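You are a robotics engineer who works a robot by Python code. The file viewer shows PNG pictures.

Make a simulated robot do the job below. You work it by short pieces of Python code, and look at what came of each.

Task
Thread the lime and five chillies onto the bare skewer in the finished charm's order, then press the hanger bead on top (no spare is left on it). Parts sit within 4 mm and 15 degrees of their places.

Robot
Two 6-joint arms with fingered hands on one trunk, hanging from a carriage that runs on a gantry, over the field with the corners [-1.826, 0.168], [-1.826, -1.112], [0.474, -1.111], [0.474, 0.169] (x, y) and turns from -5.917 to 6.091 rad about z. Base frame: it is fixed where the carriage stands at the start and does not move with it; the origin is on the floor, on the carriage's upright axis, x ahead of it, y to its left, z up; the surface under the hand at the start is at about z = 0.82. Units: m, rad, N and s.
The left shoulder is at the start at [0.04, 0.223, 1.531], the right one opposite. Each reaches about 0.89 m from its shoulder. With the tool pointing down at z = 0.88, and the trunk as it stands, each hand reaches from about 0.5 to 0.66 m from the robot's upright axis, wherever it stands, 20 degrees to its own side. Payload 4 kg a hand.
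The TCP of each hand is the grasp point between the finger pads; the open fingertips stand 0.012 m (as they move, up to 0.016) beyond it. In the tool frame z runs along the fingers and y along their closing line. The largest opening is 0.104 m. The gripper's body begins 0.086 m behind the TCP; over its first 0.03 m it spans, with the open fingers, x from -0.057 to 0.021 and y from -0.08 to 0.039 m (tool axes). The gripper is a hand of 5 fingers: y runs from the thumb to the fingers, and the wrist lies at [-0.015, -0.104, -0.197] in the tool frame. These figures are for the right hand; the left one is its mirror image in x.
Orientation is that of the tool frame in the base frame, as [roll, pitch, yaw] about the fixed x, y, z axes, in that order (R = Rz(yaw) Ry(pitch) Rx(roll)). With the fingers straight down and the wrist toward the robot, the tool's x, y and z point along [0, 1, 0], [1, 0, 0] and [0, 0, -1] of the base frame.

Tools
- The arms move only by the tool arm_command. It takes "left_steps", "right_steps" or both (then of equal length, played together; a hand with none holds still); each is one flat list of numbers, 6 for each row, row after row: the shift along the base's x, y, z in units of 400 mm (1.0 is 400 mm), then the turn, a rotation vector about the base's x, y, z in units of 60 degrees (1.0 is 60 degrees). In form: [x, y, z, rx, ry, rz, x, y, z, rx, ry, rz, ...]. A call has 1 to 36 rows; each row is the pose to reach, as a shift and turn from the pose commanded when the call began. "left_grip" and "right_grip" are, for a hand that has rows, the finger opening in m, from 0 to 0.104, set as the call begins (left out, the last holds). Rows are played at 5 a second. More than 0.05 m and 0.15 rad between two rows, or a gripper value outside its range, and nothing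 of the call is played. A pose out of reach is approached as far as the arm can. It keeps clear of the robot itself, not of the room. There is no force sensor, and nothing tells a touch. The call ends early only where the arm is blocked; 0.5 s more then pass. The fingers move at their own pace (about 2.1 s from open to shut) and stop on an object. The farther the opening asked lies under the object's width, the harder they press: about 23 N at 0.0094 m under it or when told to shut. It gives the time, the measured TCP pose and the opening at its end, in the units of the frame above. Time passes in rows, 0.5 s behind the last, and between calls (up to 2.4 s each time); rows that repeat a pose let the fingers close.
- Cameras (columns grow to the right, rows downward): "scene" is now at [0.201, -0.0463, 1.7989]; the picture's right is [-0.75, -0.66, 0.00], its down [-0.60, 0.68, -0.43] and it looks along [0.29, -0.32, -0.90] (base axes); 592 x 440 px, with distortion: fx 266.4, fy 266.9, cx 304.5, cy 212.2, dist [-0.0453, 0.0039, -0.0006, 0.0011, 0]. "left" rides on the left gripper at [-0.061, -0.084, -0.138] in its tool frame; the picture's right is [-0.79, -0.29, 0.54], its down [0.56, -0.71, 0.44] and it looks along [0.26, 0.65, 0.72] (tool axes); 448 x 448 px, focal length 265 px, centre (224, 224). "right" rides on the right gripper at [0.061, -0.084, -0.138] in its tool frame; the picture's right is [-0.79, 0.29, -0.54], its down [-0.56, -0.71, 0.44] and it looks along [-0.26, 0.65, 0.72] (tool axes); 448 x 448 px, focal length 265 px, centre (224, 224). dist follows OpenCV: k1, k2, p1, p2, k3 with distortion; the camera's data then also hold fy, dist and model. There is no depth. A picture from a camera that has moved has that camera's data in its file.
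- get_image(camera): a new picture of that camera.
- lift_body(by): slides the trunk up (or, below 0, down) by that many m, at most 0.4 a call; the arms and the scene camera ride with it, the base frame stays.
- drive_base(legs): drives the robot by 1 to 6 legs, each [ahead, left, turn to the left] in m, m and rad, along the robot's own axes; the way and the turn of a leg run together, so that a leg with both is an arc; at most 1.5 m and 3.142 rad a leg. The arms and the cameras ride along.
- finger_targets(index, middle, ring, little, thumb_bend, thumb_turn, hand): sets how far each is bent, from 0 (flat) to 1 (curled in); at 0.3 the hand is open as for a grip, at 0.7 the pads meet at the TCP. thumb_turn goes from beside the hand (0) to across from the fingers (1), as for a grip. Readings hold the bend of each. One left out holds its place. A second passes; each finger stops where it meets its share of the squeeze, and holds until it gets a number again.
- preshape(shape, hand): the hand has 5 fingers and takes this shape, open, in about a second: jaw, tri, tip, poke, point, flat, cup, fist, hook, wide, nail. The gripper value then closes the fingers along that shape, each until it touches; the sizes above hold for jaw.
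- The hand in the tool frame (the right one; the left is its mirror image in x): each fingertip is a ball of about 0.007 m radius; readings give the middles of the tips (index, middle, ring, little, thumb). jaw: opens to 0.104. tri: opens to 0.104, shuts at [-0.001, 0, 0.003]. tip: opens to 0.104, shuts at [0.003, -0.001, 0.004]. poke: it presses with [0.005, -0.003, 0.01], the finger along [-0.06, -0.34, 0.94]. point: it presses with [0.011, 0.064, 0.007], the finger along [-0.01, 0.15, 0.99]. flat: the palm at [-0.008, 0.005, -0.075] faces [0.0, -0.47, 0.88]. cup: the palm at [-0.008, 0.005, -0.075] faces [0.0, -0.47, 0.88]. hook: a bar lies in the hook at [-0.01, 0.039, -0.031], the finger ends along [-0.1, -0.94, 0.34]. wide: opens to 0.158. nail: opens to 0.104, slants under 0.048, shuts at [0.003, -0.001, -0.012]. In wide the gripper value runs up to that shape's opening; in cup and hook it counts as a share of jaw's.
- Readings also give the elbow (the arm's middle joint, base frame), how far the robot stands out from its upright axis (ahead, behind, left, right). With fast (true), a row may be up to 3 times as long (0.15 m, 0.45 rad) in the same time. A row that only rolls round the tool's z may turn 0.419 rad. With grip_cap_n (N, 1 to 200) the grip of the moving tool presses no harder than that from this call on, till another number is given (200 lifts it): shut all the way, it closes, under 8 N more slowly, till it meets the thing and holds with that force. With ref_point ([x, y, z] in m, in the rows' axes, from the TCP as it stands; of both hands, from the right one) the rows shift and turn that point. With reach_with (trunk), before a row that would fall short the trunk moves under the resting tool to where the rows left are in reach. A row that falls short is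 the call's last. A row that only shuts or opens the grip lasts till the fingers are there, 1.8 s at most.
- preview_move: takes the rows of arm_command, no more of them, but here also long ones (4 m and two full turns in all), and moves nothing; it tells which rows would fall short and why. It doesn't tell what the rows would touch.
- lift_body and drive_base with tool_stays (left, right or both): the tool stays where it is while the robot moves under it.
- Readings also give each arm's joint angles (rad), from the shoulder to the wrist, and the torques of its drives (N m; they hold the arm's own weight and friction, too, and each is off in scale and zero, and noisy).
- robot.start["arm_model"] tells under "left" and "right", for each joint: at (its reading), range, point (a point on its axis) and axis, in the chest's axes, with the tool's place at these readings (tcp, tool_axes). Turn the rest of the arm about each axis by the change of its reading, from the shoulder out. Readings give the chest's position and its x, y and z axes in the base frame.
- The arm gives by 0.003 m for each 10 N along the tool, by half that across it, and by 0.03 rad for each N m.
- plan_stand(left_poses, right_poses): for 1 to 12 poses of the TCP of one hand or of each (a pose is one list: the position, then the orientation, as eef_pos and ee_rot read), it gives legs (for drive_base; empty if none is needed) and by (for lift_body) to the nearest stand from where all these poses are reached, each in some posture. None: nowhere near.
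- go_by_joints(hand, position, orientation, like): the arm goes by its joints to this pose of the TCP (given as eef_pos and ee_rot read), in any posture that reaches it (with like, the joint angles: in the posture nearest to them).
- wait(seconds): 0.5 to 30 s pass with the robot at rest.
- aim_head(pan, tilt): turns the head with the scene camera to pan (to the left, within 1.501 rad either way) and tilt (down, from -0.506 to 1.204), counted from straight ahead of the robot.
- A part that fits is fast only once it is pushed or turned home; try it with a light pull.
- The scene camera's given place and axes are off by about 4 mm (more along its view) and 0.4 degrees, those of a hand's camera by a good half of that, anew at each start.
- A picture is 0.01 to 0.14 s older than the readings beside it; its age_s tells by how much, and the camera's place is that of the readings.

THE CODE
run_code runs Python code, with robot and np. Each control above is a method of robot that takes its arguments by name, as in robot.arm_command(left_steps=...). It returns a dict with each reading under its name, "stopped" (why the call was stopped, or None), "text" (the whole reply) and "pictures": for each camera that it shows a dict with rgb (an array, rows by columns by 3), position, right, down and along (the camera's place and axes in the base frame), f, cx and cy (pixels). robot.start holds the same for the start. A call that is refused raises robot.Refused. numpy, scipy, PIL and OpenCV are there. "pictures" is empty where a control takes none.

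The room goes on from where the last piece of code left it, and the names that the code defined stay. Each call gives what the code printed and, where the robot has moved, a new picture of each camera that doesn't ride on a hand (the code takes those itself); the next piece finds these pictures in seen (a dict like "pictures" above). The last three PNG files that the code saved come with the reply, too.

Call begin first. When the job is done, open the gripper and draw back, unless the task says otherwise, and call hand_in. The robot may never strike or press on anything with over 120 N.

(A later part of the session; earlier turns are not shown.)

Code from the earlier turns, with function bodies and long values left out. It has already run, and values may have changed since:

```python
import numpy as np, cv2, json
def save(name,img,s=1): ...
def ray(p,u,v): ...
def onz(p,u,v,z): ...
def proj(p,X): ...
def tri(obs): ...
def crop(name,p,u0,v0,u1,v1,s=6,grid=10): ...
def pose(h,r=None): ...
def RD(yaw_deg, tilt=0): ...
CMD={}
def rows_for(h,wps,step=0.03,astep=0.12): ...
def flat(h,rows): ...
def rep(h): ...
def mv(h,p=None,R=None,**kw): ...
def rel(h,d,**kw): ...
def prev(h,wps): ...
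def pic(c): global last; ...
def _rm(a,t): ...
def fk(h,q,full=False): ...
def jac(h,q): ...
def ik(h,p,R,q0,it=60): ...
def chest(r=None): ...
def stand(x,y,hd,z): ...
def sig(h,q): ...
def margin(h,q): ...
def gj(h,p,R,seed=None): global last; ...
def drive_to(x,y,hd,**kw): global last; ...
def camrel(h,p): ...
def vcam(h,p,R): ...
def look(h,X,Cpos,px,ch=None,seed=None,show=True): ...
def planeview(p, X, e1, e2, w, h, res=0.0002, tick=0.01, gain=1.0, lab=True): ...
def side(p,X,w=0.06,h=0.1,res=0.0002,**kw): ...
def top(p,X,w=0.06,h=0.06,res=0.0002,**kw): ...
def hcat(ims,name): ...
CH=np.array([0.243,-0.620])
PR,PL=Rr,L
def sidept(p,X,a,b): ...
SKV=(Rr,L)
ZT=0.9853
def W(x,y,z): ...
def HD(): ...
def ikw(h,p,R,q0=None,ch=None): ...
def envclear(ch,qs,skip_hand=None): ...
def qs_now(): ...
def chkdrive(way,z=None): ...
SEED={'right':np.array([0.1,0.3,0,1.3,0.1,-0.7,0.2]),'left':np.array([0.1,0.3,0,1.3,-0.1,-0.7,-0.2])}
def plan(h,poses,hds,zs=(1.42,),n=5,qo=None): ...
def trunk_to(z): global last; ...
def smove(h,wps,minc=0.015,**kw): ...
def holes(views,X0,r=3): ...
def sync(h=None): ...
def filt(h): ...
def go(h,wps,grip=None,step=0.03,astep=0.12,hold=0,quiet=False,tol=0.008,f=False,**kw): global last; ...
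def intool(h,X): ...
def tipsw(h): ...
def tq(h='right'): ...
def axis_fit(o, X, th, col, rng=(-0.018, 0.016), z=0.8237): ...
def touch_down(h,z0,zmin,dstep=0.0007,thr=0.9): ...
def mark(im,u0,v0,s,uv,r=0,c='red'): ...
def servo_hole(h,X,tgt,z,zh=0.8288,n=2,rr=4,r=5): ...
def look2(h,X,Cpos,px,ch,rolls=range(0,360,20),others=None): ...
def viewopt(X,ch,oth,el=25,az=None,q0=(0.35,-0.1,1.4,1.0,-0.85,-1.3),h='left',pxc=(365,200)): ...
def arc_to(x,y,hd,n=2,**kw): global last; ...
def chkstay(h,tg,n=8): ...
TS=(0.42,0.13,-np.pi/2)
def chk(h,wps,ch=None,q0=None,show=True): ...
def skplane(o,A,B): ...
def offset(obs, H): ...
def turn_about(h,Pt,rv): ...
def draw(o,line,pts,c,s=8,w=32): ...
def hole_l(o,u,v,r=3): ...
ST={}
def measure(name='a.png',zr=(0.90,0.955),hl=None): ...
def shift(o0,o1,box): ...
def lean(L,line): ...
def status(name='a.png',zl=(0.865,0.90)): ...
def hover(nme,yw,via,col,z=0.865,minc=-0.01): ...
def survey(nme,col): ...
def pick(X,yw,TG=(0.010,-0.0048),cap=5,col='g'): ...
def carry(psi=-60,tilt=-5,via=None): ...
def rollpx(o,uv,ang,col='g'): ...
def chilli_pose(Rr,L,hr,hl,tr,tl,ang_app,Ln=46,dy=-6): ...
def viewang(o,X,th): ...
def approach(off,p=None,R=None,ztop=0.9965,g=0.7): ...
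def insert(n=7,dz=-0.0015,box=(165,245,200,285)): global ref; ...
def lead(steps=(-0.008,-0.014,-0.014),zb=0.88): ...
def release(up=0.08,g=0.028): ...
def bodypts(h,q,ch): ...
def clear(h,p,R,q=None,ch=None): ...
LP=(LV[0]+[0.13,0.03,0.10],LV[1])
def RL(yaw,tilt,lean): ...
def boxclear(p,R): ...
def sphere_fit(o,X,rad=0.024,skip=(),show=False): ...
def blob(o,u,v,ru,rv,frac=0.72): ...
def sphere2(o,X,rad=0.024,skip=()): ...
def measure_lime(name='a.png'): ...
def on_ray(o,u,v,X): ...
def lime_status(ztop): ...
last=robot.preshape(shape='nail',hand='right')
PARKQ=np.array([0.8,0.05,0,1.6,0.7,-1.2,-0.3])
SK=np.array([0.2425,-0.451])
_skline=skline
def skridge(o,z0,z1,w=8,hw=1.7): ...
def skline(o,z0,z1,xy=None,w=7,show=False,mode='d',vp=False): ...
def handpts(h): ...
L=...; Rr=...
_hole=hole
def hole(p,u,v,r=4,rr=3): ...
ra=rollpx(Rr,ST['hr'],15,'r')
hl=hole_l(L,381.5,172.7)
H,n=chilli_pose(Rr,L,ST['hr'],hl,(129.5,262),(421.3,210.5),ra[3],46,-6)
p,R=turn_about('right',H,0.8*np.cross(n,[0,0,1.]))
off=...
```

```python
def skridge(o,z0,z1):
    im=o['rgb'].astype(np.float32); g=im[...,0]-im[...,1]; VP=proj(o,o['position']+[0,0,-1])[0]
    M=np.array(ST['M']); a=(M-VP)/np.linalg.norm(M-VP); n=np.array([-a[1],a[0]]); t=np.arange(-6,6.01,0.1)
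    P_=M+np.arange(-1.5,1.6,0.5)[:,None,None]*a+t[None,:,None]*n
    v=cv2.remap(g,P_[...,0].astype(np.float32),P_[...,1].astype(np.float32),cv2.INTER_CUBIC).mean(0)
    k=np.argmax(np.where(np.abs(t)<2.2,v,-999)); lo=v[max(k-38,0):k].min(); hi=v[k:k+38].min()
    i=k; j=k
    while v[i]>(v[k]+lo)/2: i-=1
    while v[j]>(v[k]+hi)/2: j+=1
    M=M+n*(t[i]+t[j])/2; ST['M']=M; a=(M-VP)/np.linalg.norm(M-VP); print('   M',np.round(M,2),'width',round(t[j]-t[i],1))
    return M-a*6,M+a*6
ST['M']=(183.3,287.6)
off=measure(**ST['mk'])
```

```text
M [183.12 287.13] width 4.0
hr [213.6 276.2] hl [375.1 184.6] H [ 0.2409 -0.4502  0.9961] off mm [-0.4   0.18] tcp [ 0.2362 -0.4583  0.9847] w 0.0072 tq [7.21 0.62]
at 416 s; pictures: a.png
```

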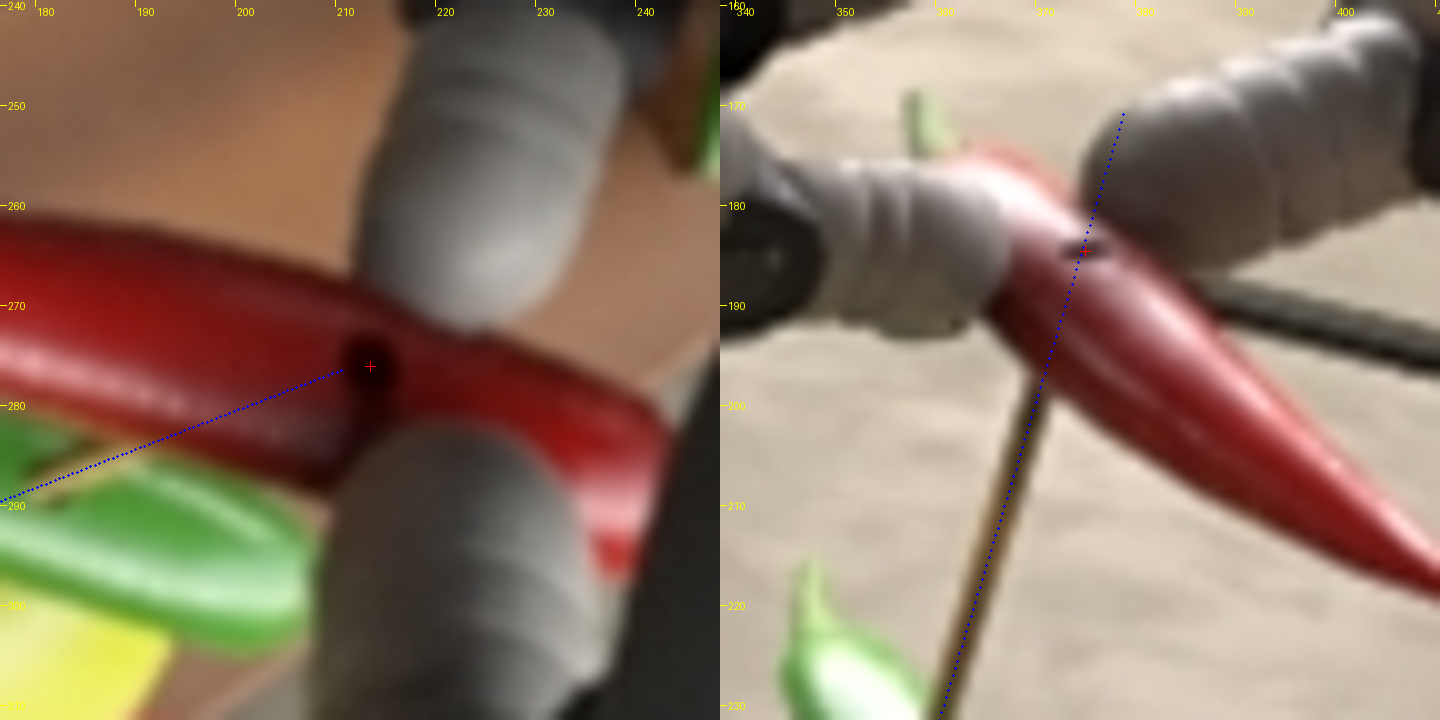

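```python
ref=ST['Rr']; box=(135,252,170,272)
for i in range(8):
    rel('right',[0.0001 if i<2 else 0,0,-0.0015],quiet=True,hold=1)
    Rr=pic('right'); L=pic('left'); sh=shift(ref,Rr,box); ll=_skline(L,0.953,0.966)
    print(pose('right')[0],'shift',sh,'line',np.round(ll[1],1),'tq',tq()[[2,4]])
    if np.linalg.norm(sh)>1.8: print('STOP'); break
hcat([crop(None,Rr,175,240,250,315,10),crop(None,L,335,160,410,240,9)],'a.png')
```

```text
[ 0.2381 -0.4583  0.9841] shift [ 0.02 -0.43] line [366.  215.9] tq [7.41 0.58]
[ 0.2383 -0.4581  0.9832] shift [0.   0.16] line [366.7 216.1] tq [7.45 0.6 ]
[ 0.2378 -0.4573  0.9811] shift [0.2  0.03] line [366.9 216.2] tq [7.43 0.66]
[ 0.2379 -0.4578  0.9792] shift [ 0.43 -0.19] line [366.9 216.2] tq [7.63 0.6 ]
[ 0.2377 -0.4567  0.9786] shift [ 0.03 -2.77] line [366.9 216.1] tq [7.13 0.59]
STOP
at 419 s; pictures: scene, a.png
```

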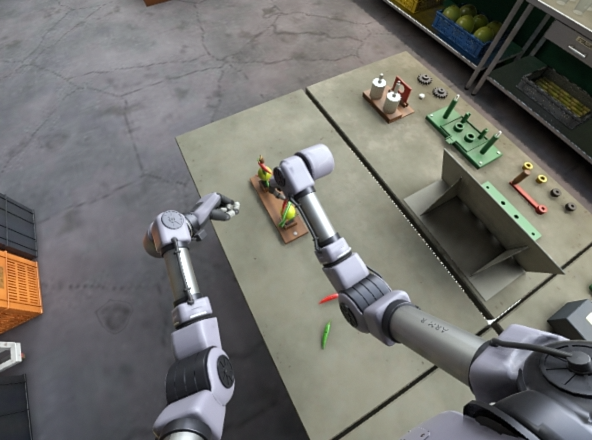

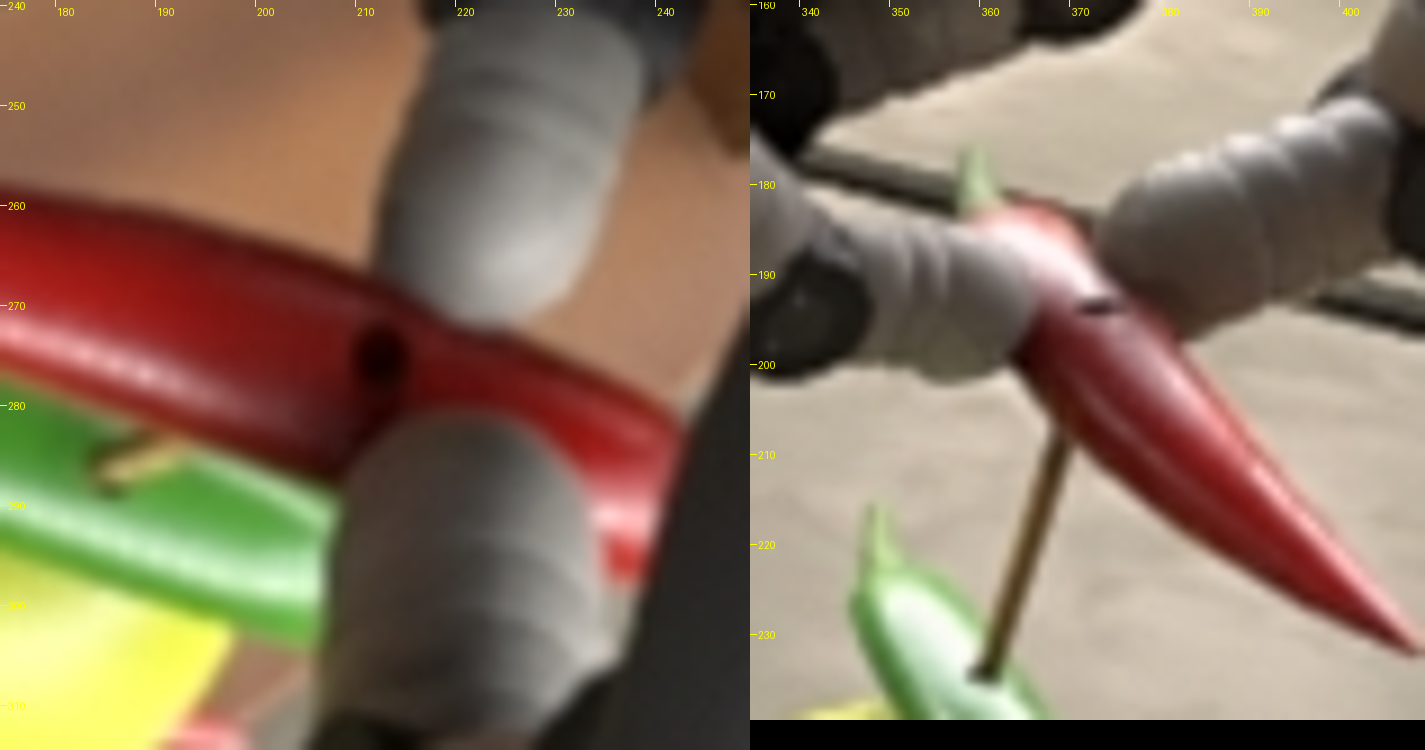

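```python
ref=Rr
for i in range(4):
    rel('right',[0,-0.0002,-0.002],quiet=True,hold=1)
    Rr=pic('right'); L=pic('left'); sh=shift(ref,Rr,box)
    print(pose('right')[0],'shift',sh,'tq',tq()[[2,4]],last['right_width'])
    if np.linalg.norm(sh)>3: print('STOP'); break
hcat([crop(None,Rr,175,240,250,315,10),crop(None,L,335,160,410,240,9)],'a.png')
```

```text
[ 0.2367 -0.4574  0.9758] shift [-0.11 -0.03] tq [7.15 0.65] 0.0067
[ 0.2362 -0.4583  0.9739] shift [ 0.21 -0.14] tq [7.27 0.67] 0.0067
[ 0.2364 -0.4582  0.9711] shift [ 0.4  -0.26] tq [7.43 0.64] 0.0067
[ 0.237  -0.4588  0.9702] shift [ 0.21 -0.34] tq [7.17 0.69] 0.0067
at 421 s; pictures: scene, a.png
```

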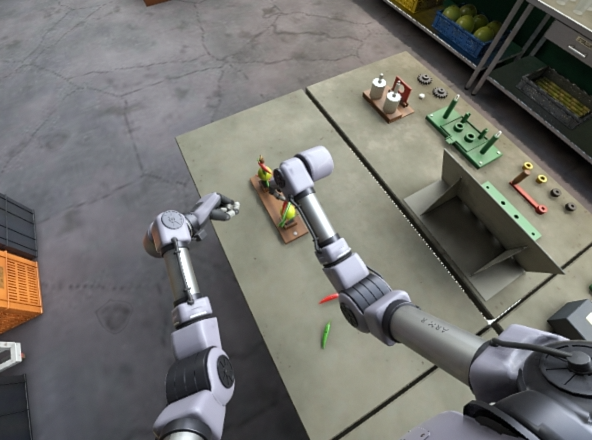

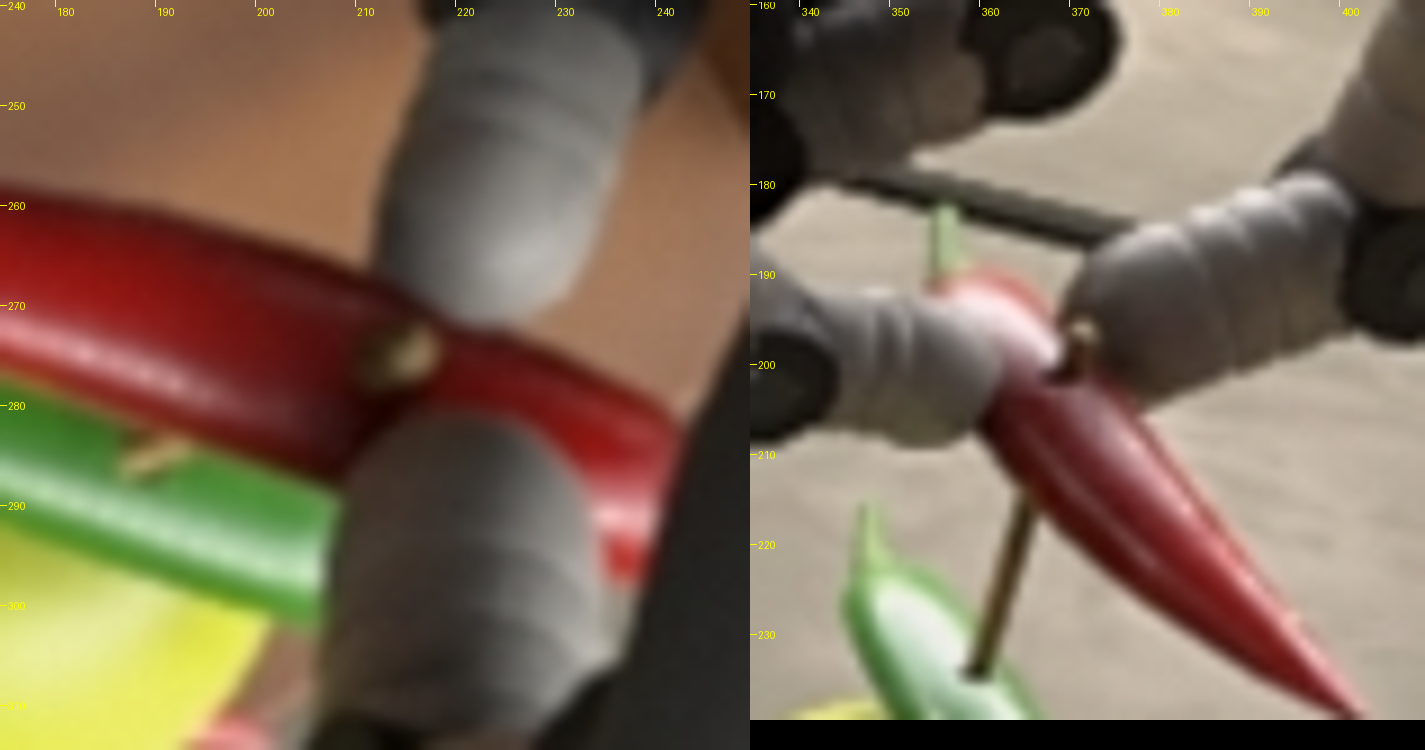

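```python
for dz in (-0.010,-0.009):
    rel('right',[0,0,dz],quiet=True,hold=1,step=0.005); print(pose('right')[0],tq()[[2,4]],last['right_width'])
hcat([crop(None,pic('right'),110,200,280,350,5),crop(None,pic('left'),300,150,448,320,5)],'b.png')
release(); ST['stack']=0.958
```

```text
[ 0.236  -0.4588  0.9596] [7.42 0.64] 0.0067
[ 0.2374 -0.4596  0.9507] [7.79 0.66] 0.0069
right pos [ 0.2414 -0.4589  1.033 ] err mm [4.  0.9 1.6] rot err deg [-0.1  0.1  0.2] w 0.0283 q [0.534, -0.138, 0.0, 1.543, 0.11, -1.632, -0.45] stopped None
at 427 s; pictures: scene, b.png, a.png
```

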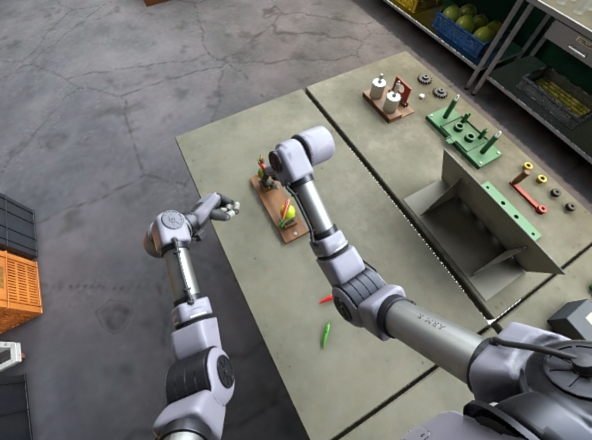

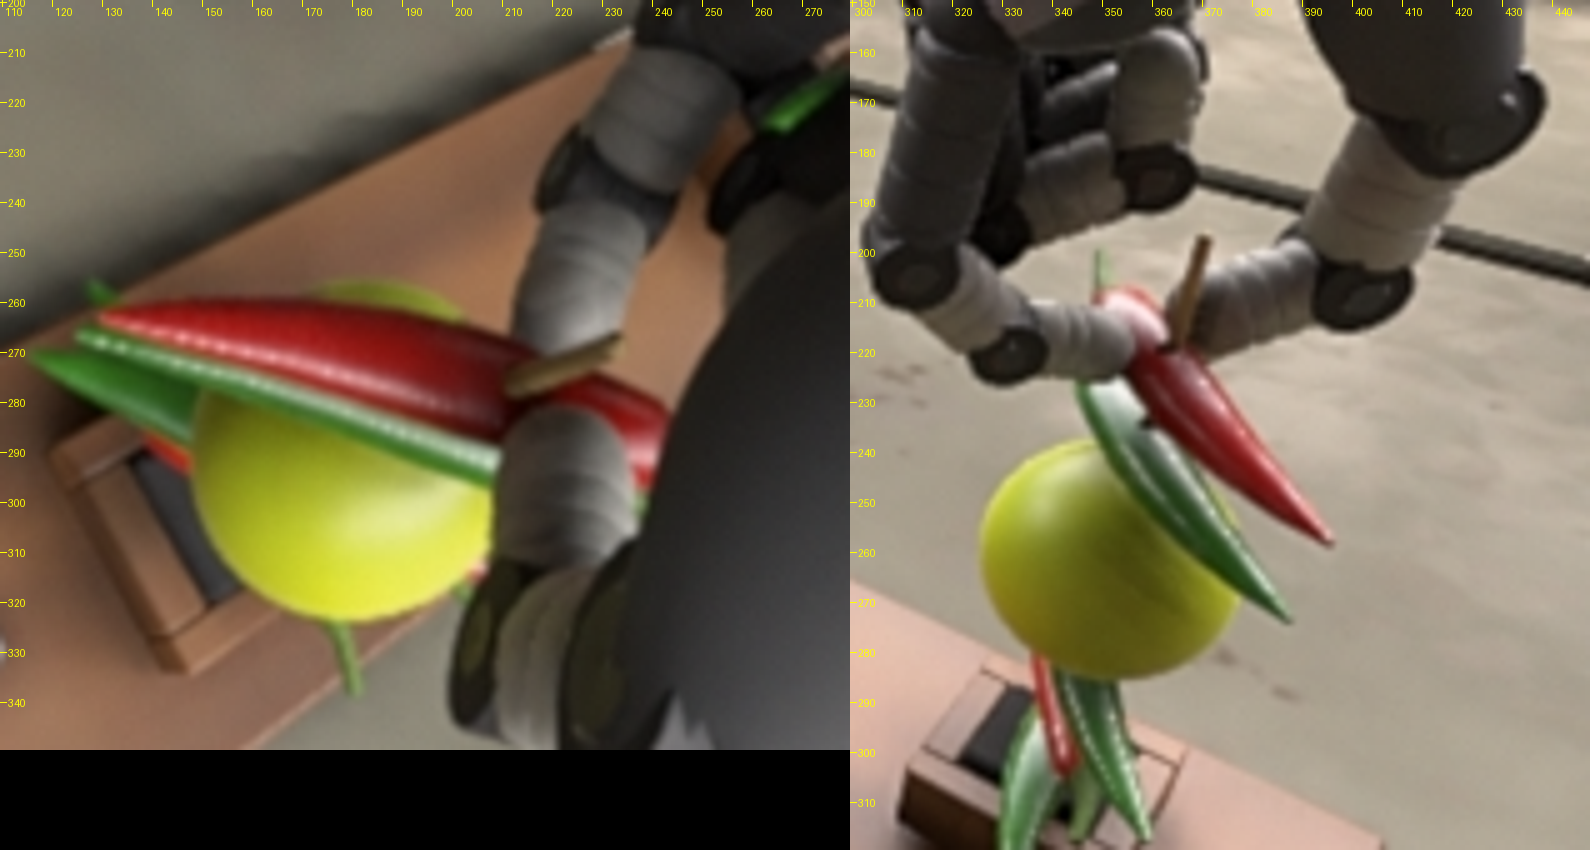

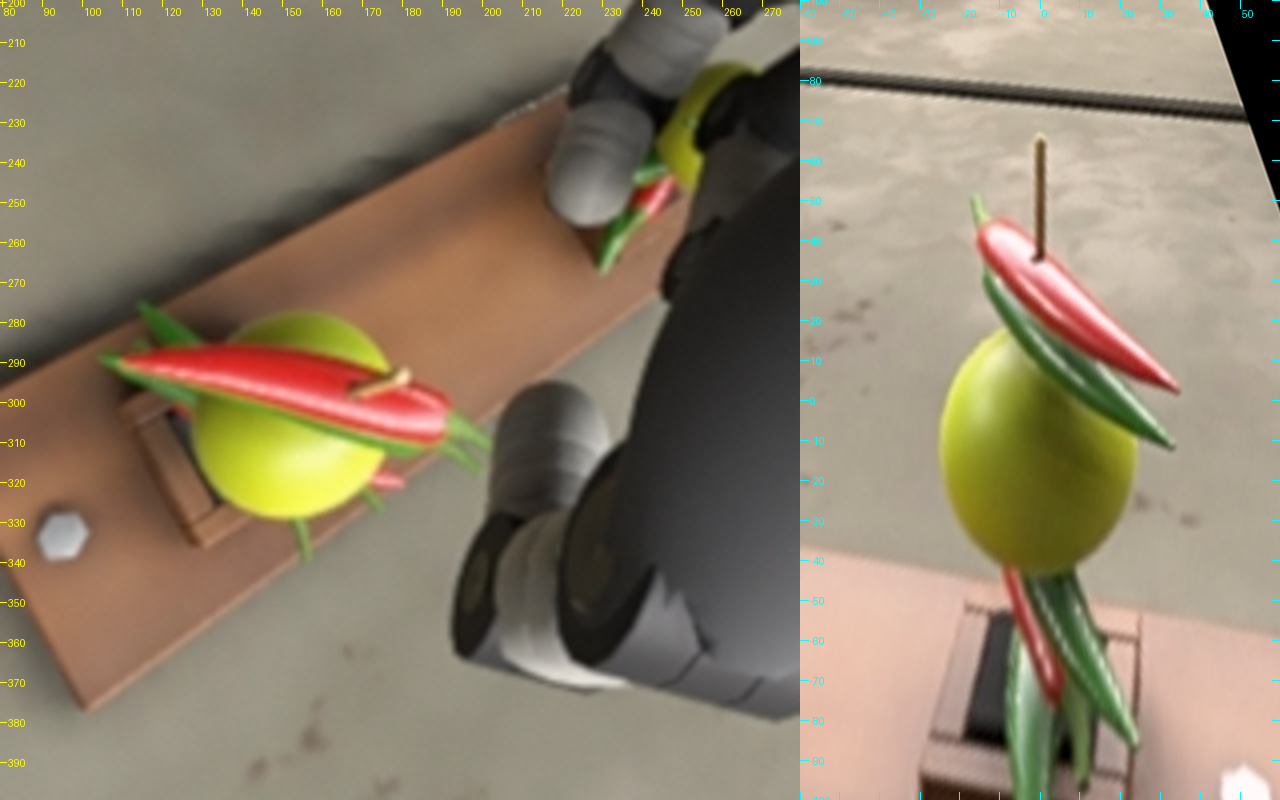

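```python
ST['tight']=False; ST['sgn']=0
BEAD=np.array([0.4375,-0.6055,0.828])
L=pic('left')
hcat([top(L,[BEAD[0],BEAD[1],0.85],0.025,0.025,0.0001,tick=0.005),side(L,BEAD+[0,0,0.005],0.025,0.025,0.0001,tick=0.005),side(L,[*CH,0.99],0.025,0.025,0.0001,tick=0.005)],'a.png')
for X_ in (BEAD,np.array([*CH,1])):
    print([round(float(np.degrees(np.arctan2(*(o['position']-X_)[[1,0]])))) for o in (L,PR,PL,SKV[0],SKV[1])])
for yw in (-20,-30):
    print(yw); o=plan('right',[(BEAD+[0,0,0.005],RD(yw)),(BEAD+[0,0,0.15],RD(yw))],[-65,-55,-45,-35],zs=(1.41,1.46),n=3,qo=PARKQ)
```

```text
[80, 159, 53, 140, 74]
[43, 138, 23, 119, 46]
-20
0.62 [ 0.467  0.05  -0.96   1.46 ] hd -55 [0.609 0.063 0.046]
0.6 [ 0.435 -0.033 -1.134  1.46 ] hd -65 [0.324 0.098 0.045]
0.59 [ 0.469 -0.105 -1.134  1.46 ] hd -65 [0.298 0.115 0.044]
-30
0.67 [ 0.467  0.05  -0.96   1.46 ] hd -55 [0.577 0.074 0.05 ]
0.66 [ 0.435 -0.033 -1.134  1.46 ] hd -65 [0.287 0.106 0.05 ]
0.66 [ 0.469 -0.105 -1.134  1.46 ] hd -65 [0.262 0.114 0.049]
at 427 s; pictures: a.png
```

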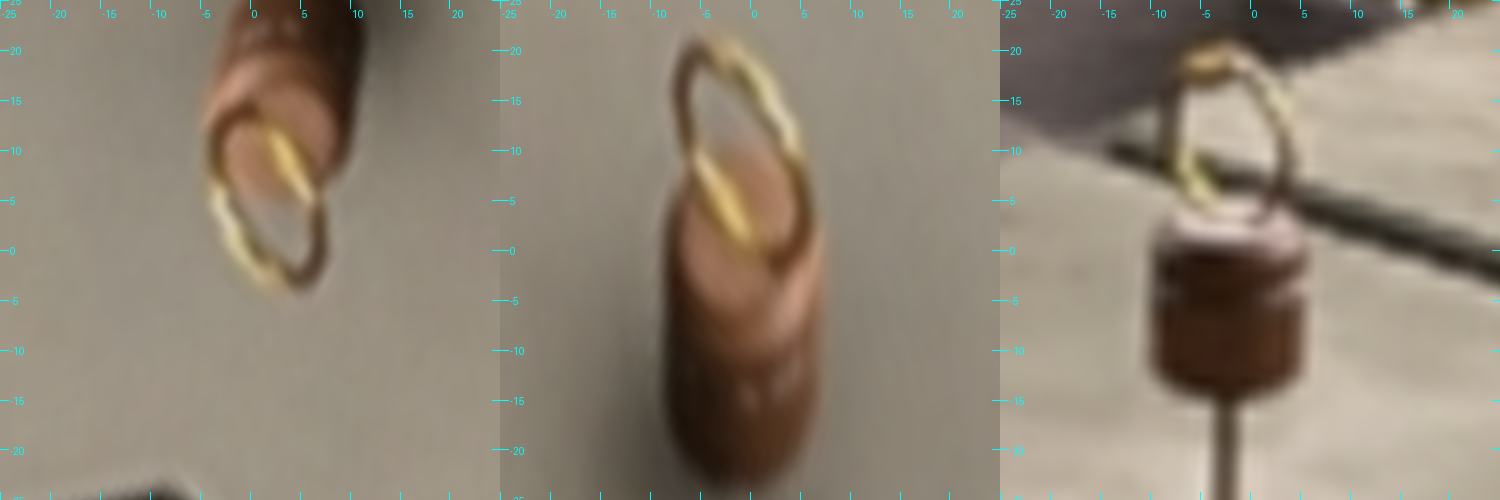

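```python
smove('right',[(CMD['right'][0]+[0,0,0.03],None),([0.18,-0.41,1.07],RD(-55))],minc=0)
smove('left',[LP])
trunk_to(1.45)
last=robot.preshape(shape='tri',hand='right')
tgt=(0.45,-0.03,np.radians(-62))
if chkdrive([tgt])>0.03:
    arc_to(*tgt,n=1); print(CMD['right'][0])
    Rb=RD(-25)
    chk('right',[(BEAD+[0.0,-0.01,0.12],Rb),(BEAD+[0,0,0.005],Rb)])
    smove('right',[(BEAD+[0.0,-0.01,0.12],Rb),(BEAD+[0,-0.012,0.065],Rb)],grip=0.034,f=True,minc=0.015)
    o=pic('right'); hcat([crop(None,o,120,220,280,360,5),side(o,BEAD,0.03,0.035,0.0001,tick=0.005)],'a.png')
```

```text
chk right ok err 0.0000 margin 0.15 sig 0.112 dq 0.10 clear table/charm/skewer/room [0.213 0.106 0.064 0.106] q [ 0.37  0.12  0.    1.91  0.47 -1.71 -0.42]
right pos [ 0.1818 -0.4106  1.0672] err mm [ 1.8 -0.6 -2.8] rot err deg [-0.1  0.1  0.2] w 0.0283 q [0.367, 0.113, 0.0, 1.913, 0.469, -1.698, -0.422] stopped None
chk left ok err 0.0000 margin 0.08 sig 0.093 dq 0.07 clear table/charm/skewer/room [0.142 0.101 0.096 0.106] q [ 0.5   0.04  0.    1.57  0.95 -1.47 -0.21]
left pos [ 0.5202 -0.4622  1.0739] err mm [ 0.8 -1.9 -2.5] rot err deg [ 0.2 -0.1  0.2] w 0.0 q [0.501, 0.045, 0.0, 1.555, 0.946, -1.463, -0.213] stopped None
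chest [0.4203, 0.1289, 1.4493] None
drive clear (poster,red,offers,back,table,charm,skewer) [0.234 0.117 0.236 0.373 0.209 0.086 0.105]
base [0.4581, -0.0315, -1.079] chest [0.4548, -0.0316, 1.4483] None []
[ 0.4958 -0.619   1.1058]
chk right ok err 0.0000 margin 0.35 sig 0.109 dq 0.07 clear table/charm/skewer/room [-0.001  0.028  0.068  0.273] q [ 0.17  0.18  0.    1.3   0.65 -1.   -0.86]
chk right ok err 0.0000 margin 0.35 sig 0.114 dq 0.06 clear table/charm/skewer/room [0.059 0.059 0.094 0.273] q [ 0.16  0.21  0.    1.48  0.63 -1.15 -0.74]
right pos [ 0.4397 -0.6181  0.8958] err mm [ 2.2 -0.6  2.8] rot err deg [-0.1  0.   0.2] w 0.0325 q [0.162, 0.209, 0.0, 1.489, 0.627, -1.15, -0.74] stopped None
at 436 s; pictures: scene, a.png
```

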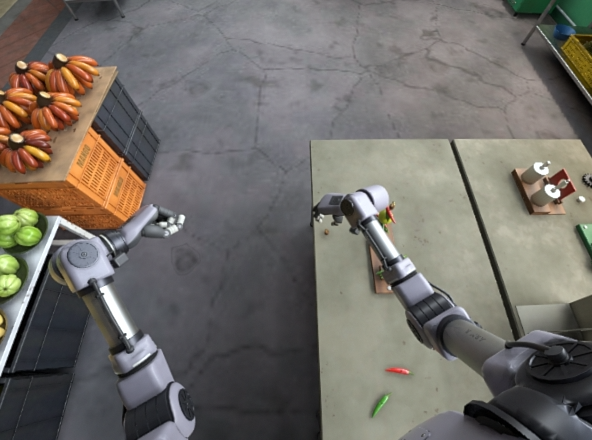

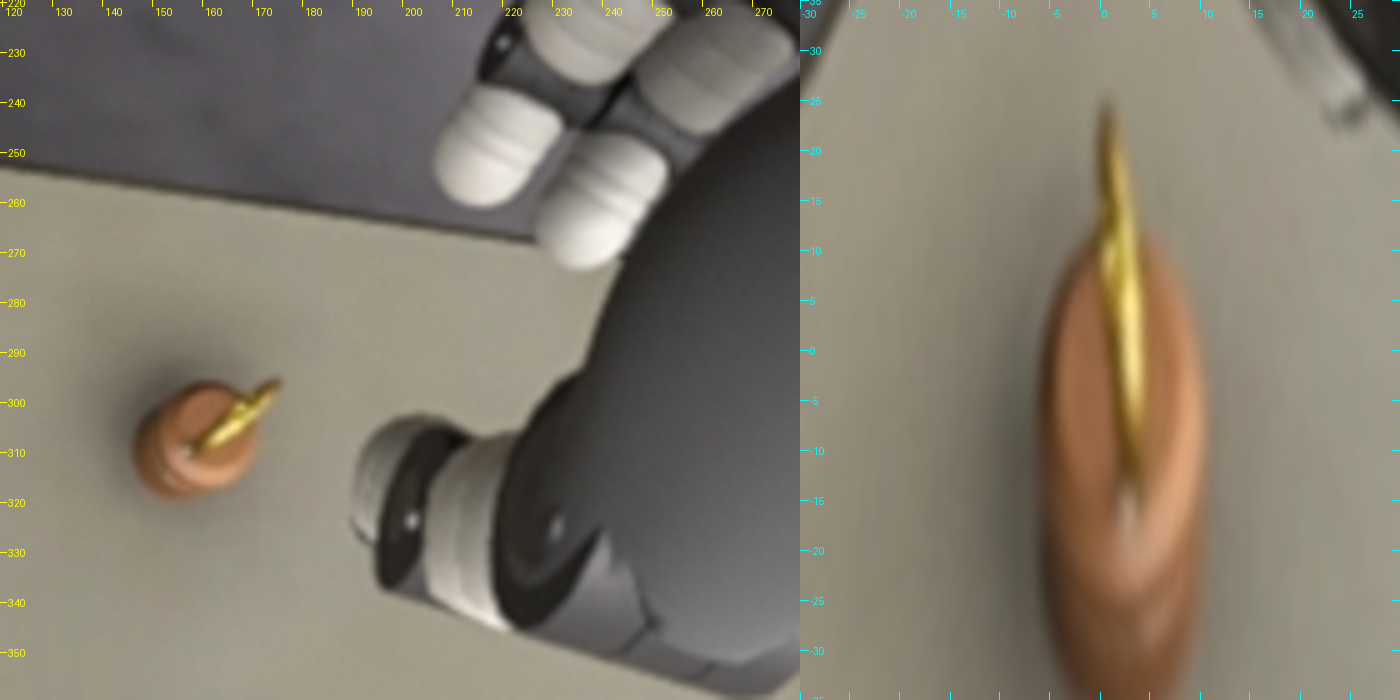

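```python
def beadpx(o,X,w=20):
    u,v=np.round(proj(o,X)[0]).astype(int); im=o['rgb'][v-w:v+w,u-w:u+w].astype(np.float32)
    m=((im[...,0]>1.28*im[...,1])&(im[...,0]>35)).astype(np.uint8); m=cv2.morphologyEx(m,cv2.MORPH_OPEN,np.ones((3,3),np.uint8))
    pts=np.argwhere(m)[:,::-1].astype(np.int32); M=cv2.moments(cv2.convexHull(pts))
    return u-w+M['m10']/M['m00'],v-w+M['m01']/M['m00']
XB=onz(o,*beadpx(o,BEAD),0.826); print(XB,onz(o,161.5,306.5,0.834))
TGB=np.array([-0.0022,-0.0026,0]); G=XB-Rb.apply(TGB); G[2]=0.872
mv('right',G,Rb,step=0.01,f=True,hold=1); ims=[]
for z in (0.856,0.843,0.8345):
    o=pic('right'); uv=beadpx(o,XB); X2=onz(o,*uv,0.826); d=X2-Rb.apply(TGB)-pose('right')[0]; print(np.round(uv,1),X2,np.round(d[:2]*1000,1))
    im=crop(None,o,160,230,260,340,5); mark(im,160,230,5,uv); ims.append(im)
    if np.linalg.norm(d[:2])>0.005: print('moved?'); break
    q=CMD['right'][0]+0.7*d; q[2]=z; mv('right',q,step=0.005,hold=1)
o=pic('right'); ims.append(crop(None,o,160,230,260,340,5)); hcat(ims,'a.png'); print(tq())
```

```text
[ 0.4334 -0.6032  0.826 ] [ 0.433  -0.6026  0.834 ]
right pos [ 0.4377 -0.6017  0.8718] err mm [ 1.   0.6 -0.2] rot err deg [-0.1 -0.1 -0.3] w 0.0341 q [0.124, 0.194, 0.0, 1.468, 0.62, -1.093, -0.763] stopped None
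[189.3 298.2] [ 0.435  -0.6036  0.826 ] [ 0.6 -1. ]
right pos [ 0.4355 -0.6052  0.8557] err mm [-2.  -2.4 -0.3] rot err deg [-0.1 -0.  -0.2] w 0.0341 q [0.138, 0.19, 0.0, 1.401, 0.634, -1.052, -0.799] stopped None
[196.7 291.1] [ 0.4348 -0.6036  0.826 ] [2.6 2.5]
right pos [ 0.437  -0.6026  0.8438] err mm [-2.3 -1.6  0.8] rot err deg [-0.1 -0.  -0.2] w 0.0341 q [0.143, 0.178, 0.0, 1.36, 0.634, -1.023, -0.822] stopped None
[209.4 289.7] [ 0.4348 -0.605   0.826 ] [ 1.1 -1.5]
right pos [ 0.4376 -0.6013  0.8325] err mm [-2.4  0.8 -2. ] rot err deg [-0.   0.  -0.2] w 0.0341 q [0.152, 0.175, 0.0, 1.319, 0.642, -0.998, -0.845] stopped None
[10.85  4.31  7.44 -0.35  0.62  0.13]
at 441 s; pictures: scene, a.png
```

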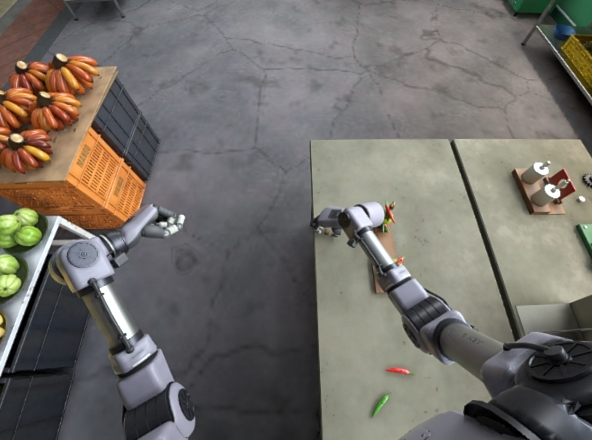

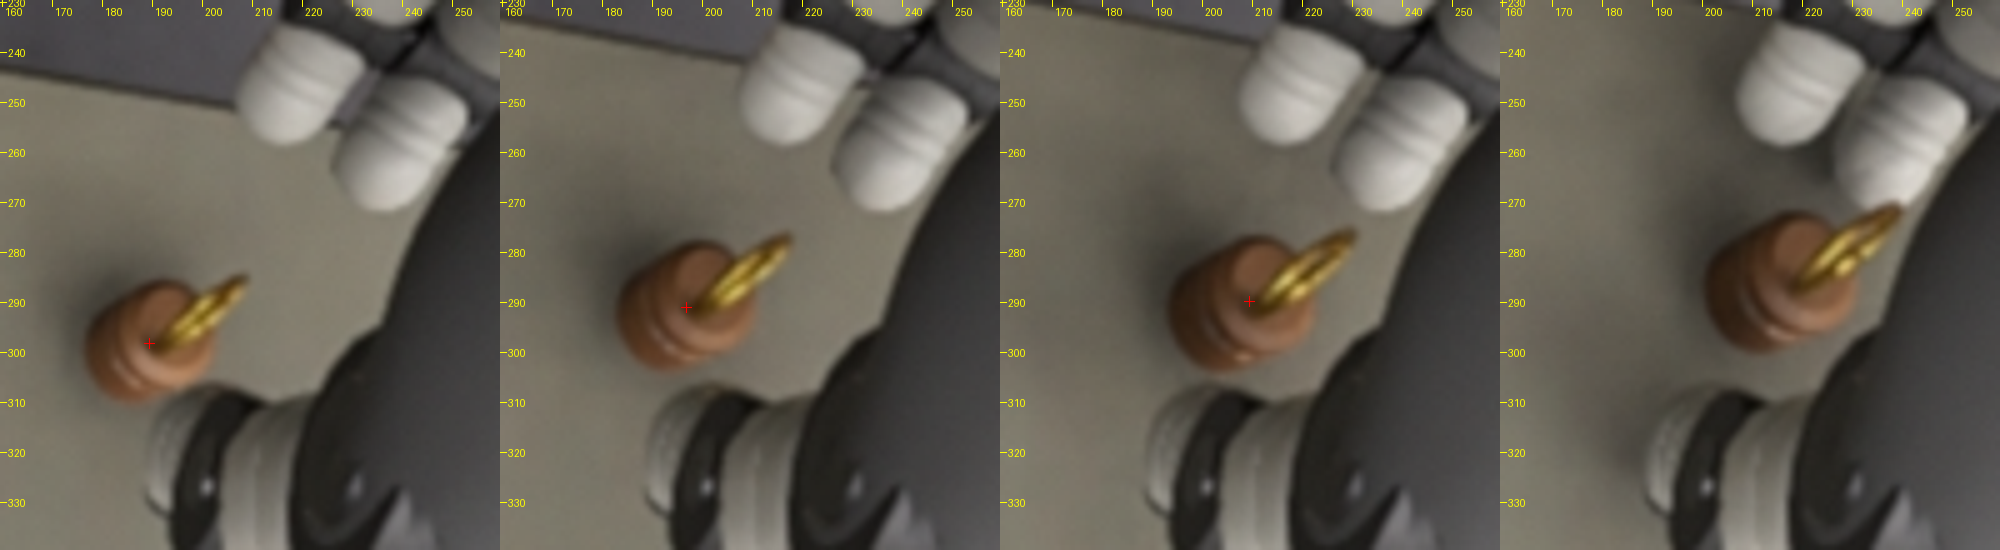

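```python
mv('right',grip=0.0,grip_cap_n=5,hold=9); print(np.array(last['right_fingertips'])[[0,1,4]].ravel())
pb=pic('right')
rel('right',[0,0,0.015],step=0.005,hold=3); print(np.array(last['right_fingertips'])[[0,1,4]].ravel())
pc=pic('right')
hcat([crop(None,o_,175,240,255,325,8) for o_ in (o,pb,pc)],'a.png')
```

```text
right pos [ 0.4378 -0.6018  0.8328] err mm [-2.2  0.3 -1.7] rot err deg [-0.1 -0.  -0.2] w 0.0091 q [0.152, 0.176, 0.0, 1.319, 0.642, -0.998, -0.845] stopped None
[ 0.0068  0.0097  0.0039 -0.0101  0.0103  0.0042 -0.0008 -0.0147  0.0035]
right pos [ 0.438  -0.6008  0.8498] err mm [-2.   1.3  0.3] rot err deg [-0.   0.  -0.2] w 0.0091 q [0.138, 0.182, 0.0, 1.381, 0.632, -1.037, -0.81] stopped None
[ 0.0068  0.0097  0.0039 -0.0101  0.0103  0.0042 -0.0008 -0.0147  0.0035]
at 445 s; pictures: scene, a.png
```

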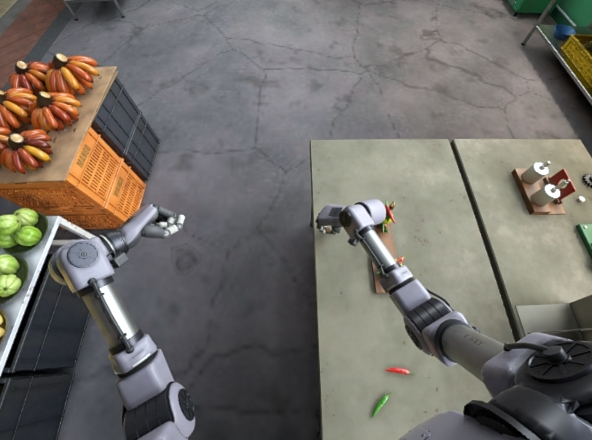

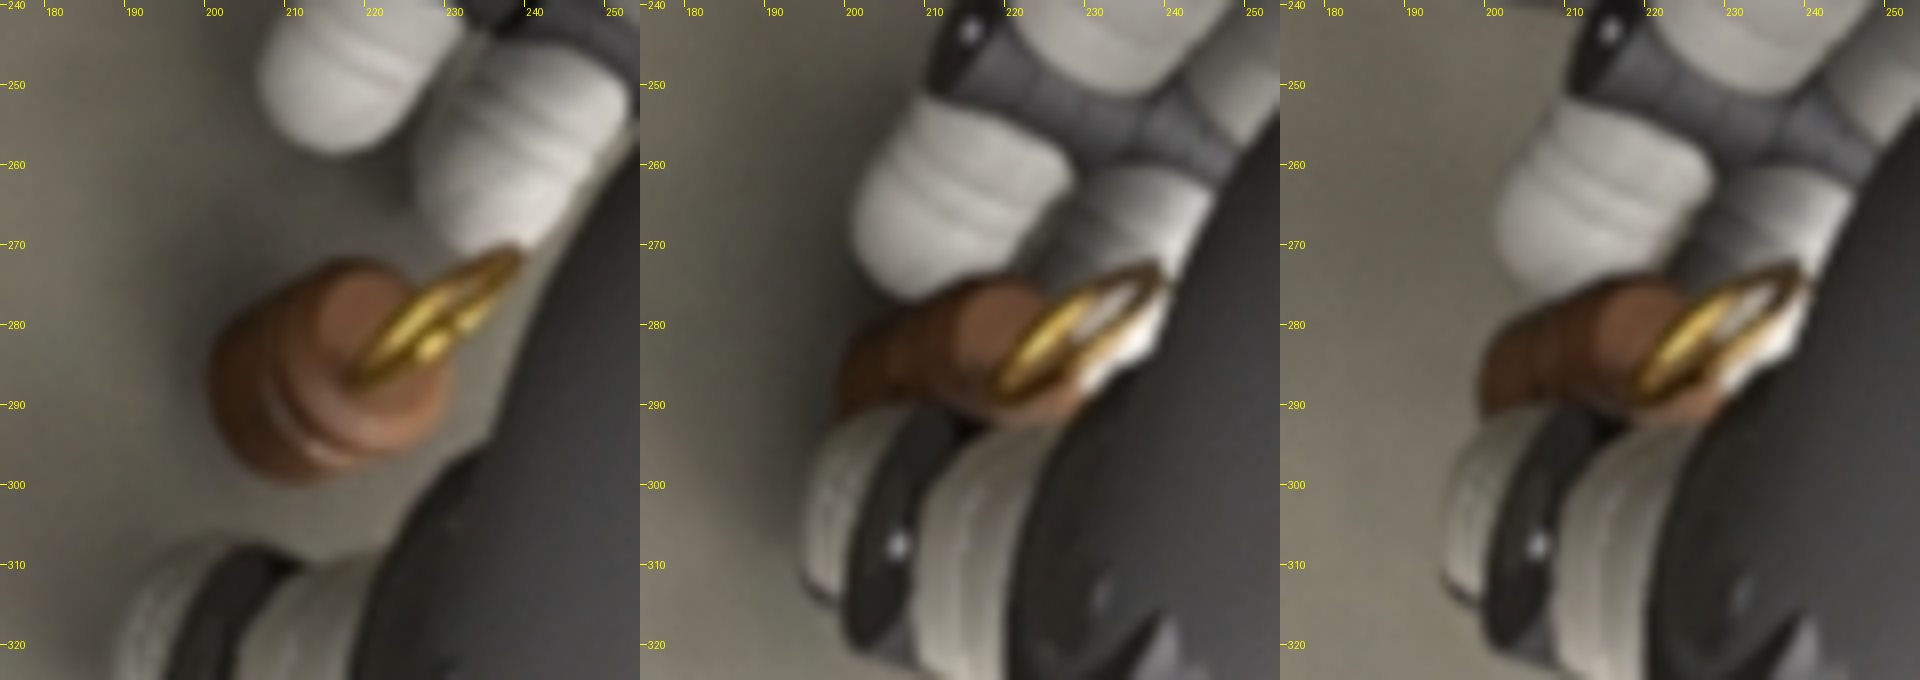

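```python
mv('right',grip=0.0,grip_cap_n=14,hold=8); print(np.array(last['right_fingertips'])[[0,1,4]].ravel())
pd=pic('right'); last=robot.wait(seconds=4); pe=pic('right'); print(last['right_width'],np.array(last['right_fingertips'])[[0,1,4]].ravel())
hcat([crop(None,o_,175,240,255,325,8) for o_ in (pc,pd,pe)],'a.png')
```

```text
right pos [ 0.4382 -0.6009  0.8498] err mm [-1.8  1.2  0.3] rot err deg [-0.1 -0.  -0.2] w 0.0081 q [0.14, 0.182, 0.0, 1.381, 0.632, -1.037, -0.812] stopped None
[ 0.0058  0.0081  0.0028 -0.0104  0.0092  0.0037  0.0002 -0.0132  0.0034]
0.007 [ 0.0058  0.0081  0.0028 -0.0104  0.0092  0.0037 -0.0009 -0.0125  0.003 ]
at 451 s; pictures: scene, a.png
```

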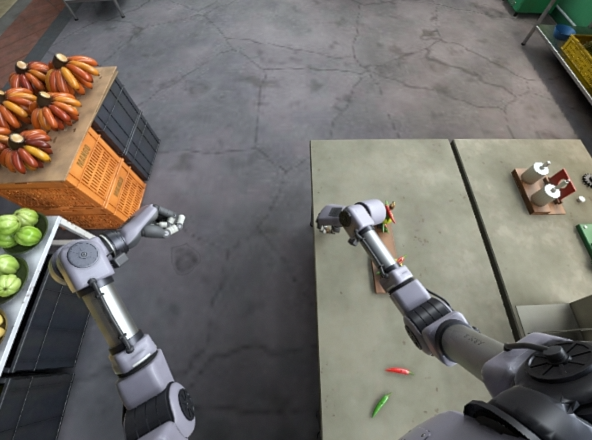

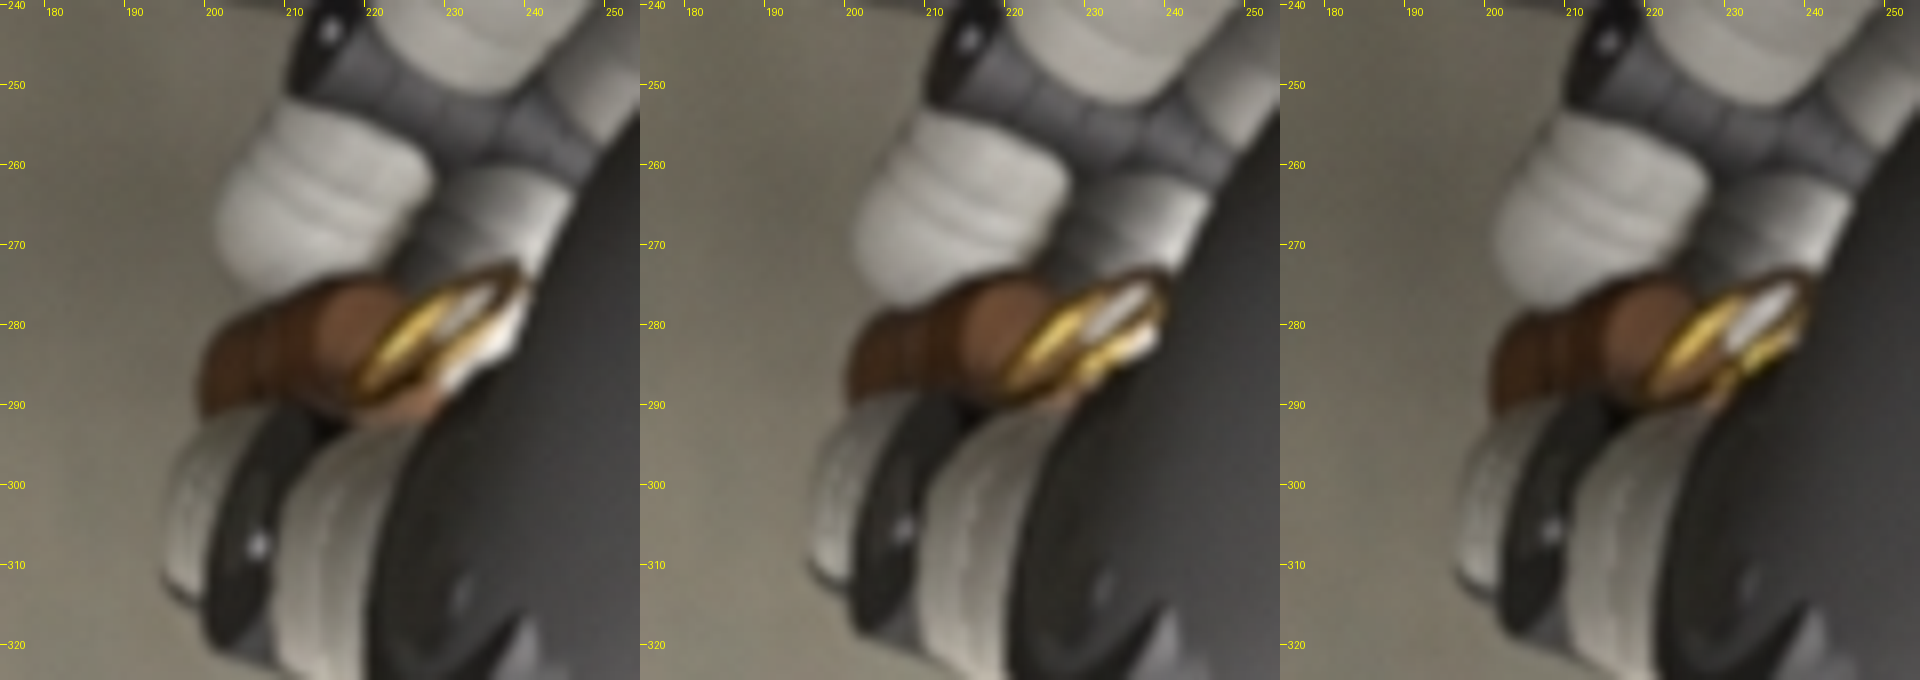

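```python
smove('right',[(CMD['right'][0]+[0,0,0.08],None),([0.42,-0.56,1.09],RD(-35))],step=0.02,astep=0.08,minc=0.01)
if chkdrive([TS])>0.02:
    arc_to(*TS,n=1); print(CMD['right'][0],last['right_width'])
    trunk_to(1.41)
    ch=chest(); Ws=[];rs=[]
    for zz in (1.05,0.98):
        q,e,mg,sg=ikw('right',[*SK,zz],RD(-67),SEED['right'],ch); w,r=bodypts('right',q,ch); Ws.append(w); rs.append(r); print(e,mg,sg)
    oth=(np.vstack(Ws),np.concatenate(rs))
    oL=viewopt([*SK,ZT],ch,oth,2); LV2=(oL[0],oL[1])
```

```text
chk right ok err 0.0000 margin 0.29 sig 0.077 dq 0.08 clear table/charm/skewer/room [0.036 0.051 0.091 0.273] q [ 0.06  0.33  0.    2.22  0.55 -1.6  -0.17]
right pos [ 0.4174 -0.5598  1.0917] err mm [-2.6  0.2  1.7] rot err deg [-0.2  0.1  0.1] w 0.0081 q [0.049, 0.335, 0.0, 2.229, 0.557, -1.599, -0.171] stopped None
drive clear (poster,red,offers,back,table,charm,skewer) [0.164 0.116 0.209 0.303 0.208 0.076 0.086]
base [0.4202, 0.125, -1.587] chest [0.4202, 0.1269, 1.4488] None []
[ 0.1318 -0.3152  1.0917] 0.0081
chest [0.4186, 0.128, 1.4139] None
3.3917349502597475e-07 0.06605231886430266 0.13638434072880531
7.284658555195522e-06 0.07430860219013996 0.14528763695344843
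cost 24.8 [ 0.3666 -0.4706  0.9431] [126.  35. -45.] [ 0.31 -0.15  0.    1.1   1.63 -0.7  -1.22] px [378. 210.] D,el,az,mg,dm,cl [ 0.241  0.686 31.045  0.08   0.059  0.07 ]
at 458 s; pictures: scene
```

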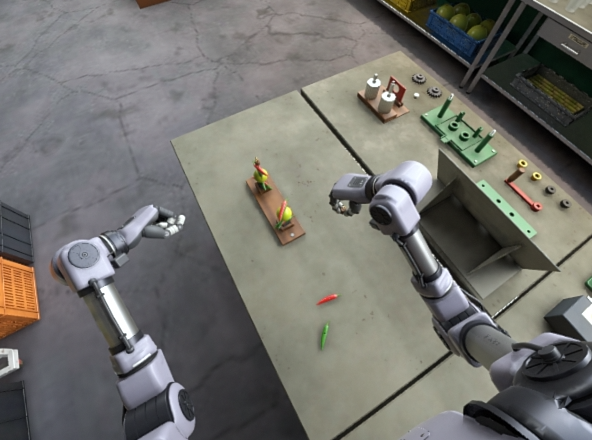

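```python
smove('left',[(LV2[0]+[0.08,0,0.03],LV2[1]),LV2])
Rp=RD(-66)
smove('right',[([0.2,-0.41,1.08],Rp),([SK[0]+0.002,SK[1],1.075],Rp)],step=0.02,astep=0.08,hold=2)
L1=pic('left'); p1,R1=pose('right')
smove('right',[([SK[0]+0.002,SK[1],1.012],Rp)],step=0.01,hold=2,minc=-0.005)
Rr=pic('right'); L=pic('left'); p,R=pose('right')
u,v=proj(L1,p1)[0].astype(int); print(u,v)
hcat([crop(None,L1,u-30,v-35,u+30,v+35,10),crop(None,Rr,165,250,255,320,10)],'b.png')
hcat([side(L,[*SK,0.995],0.03,0.045,0.0001,tick=0.005,gain=1.3),side(L1,[*SK,1.06],0.03,0.045,0.0001,tick=0.005,gain=1.3)],'a.png')
```

```text
chk left ok err 0.0000 margin 0.08 sig 0.051 dq 0.19 clear table/charm/skewer/room [0.072 0.097 0.07  0.108] q [ 0.31 -0.15  0.    1.1   1.63 -0.7  -1.22]
left pos [ 0.3677 -0.4673  0.9417] err mm [ 1.1  3.3 -1.4] rot err deg [-0.2 -0.2  0.2] w 0.0 q [0.29, -0.157, 0.0, 1.129, 1.62, -0.698, -1.21] stopped None
chk right ok err 0.0000 margin 0.07 sig 0.083 dq 0.08 clear table/charm/skewer/room [0.194 0.101 0.077 0.108] q [ 0.47 -0.19  0.    1.74  0.07 -1.62 -0.38]
right pos [ 0.2449 -0.4526  1.0766] err mm [ 0.4 -1.6  1.6] rot err deg [-0.3  0.1  0.3] w 0.0085 q [0.473, -0.194, 0.0, 1.742, 0.066, -1.618, -0.384] stopped None
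chk right ok err 0.0000 margin 0.07 sig 0.135 dq 0.05 clear table/charm/skewer/room [0.178 0.064 0.041 0.108] q [ 0.39 -0.18  0.    1.64  0.08 -1.44 -0.4 ]
right pos [ 0.2446 -0.4499  1.0118] err mm [ 0.1  1.1 -0.2] rot err deg [-0.3  0.1  0.3] w 0.0079 q [0.389, -0.178, 0.0, 1.651, 0.086, -1.445, -0.41] stopped None
371 92
at 465 s; pictures: scene, b.png, a.png
```

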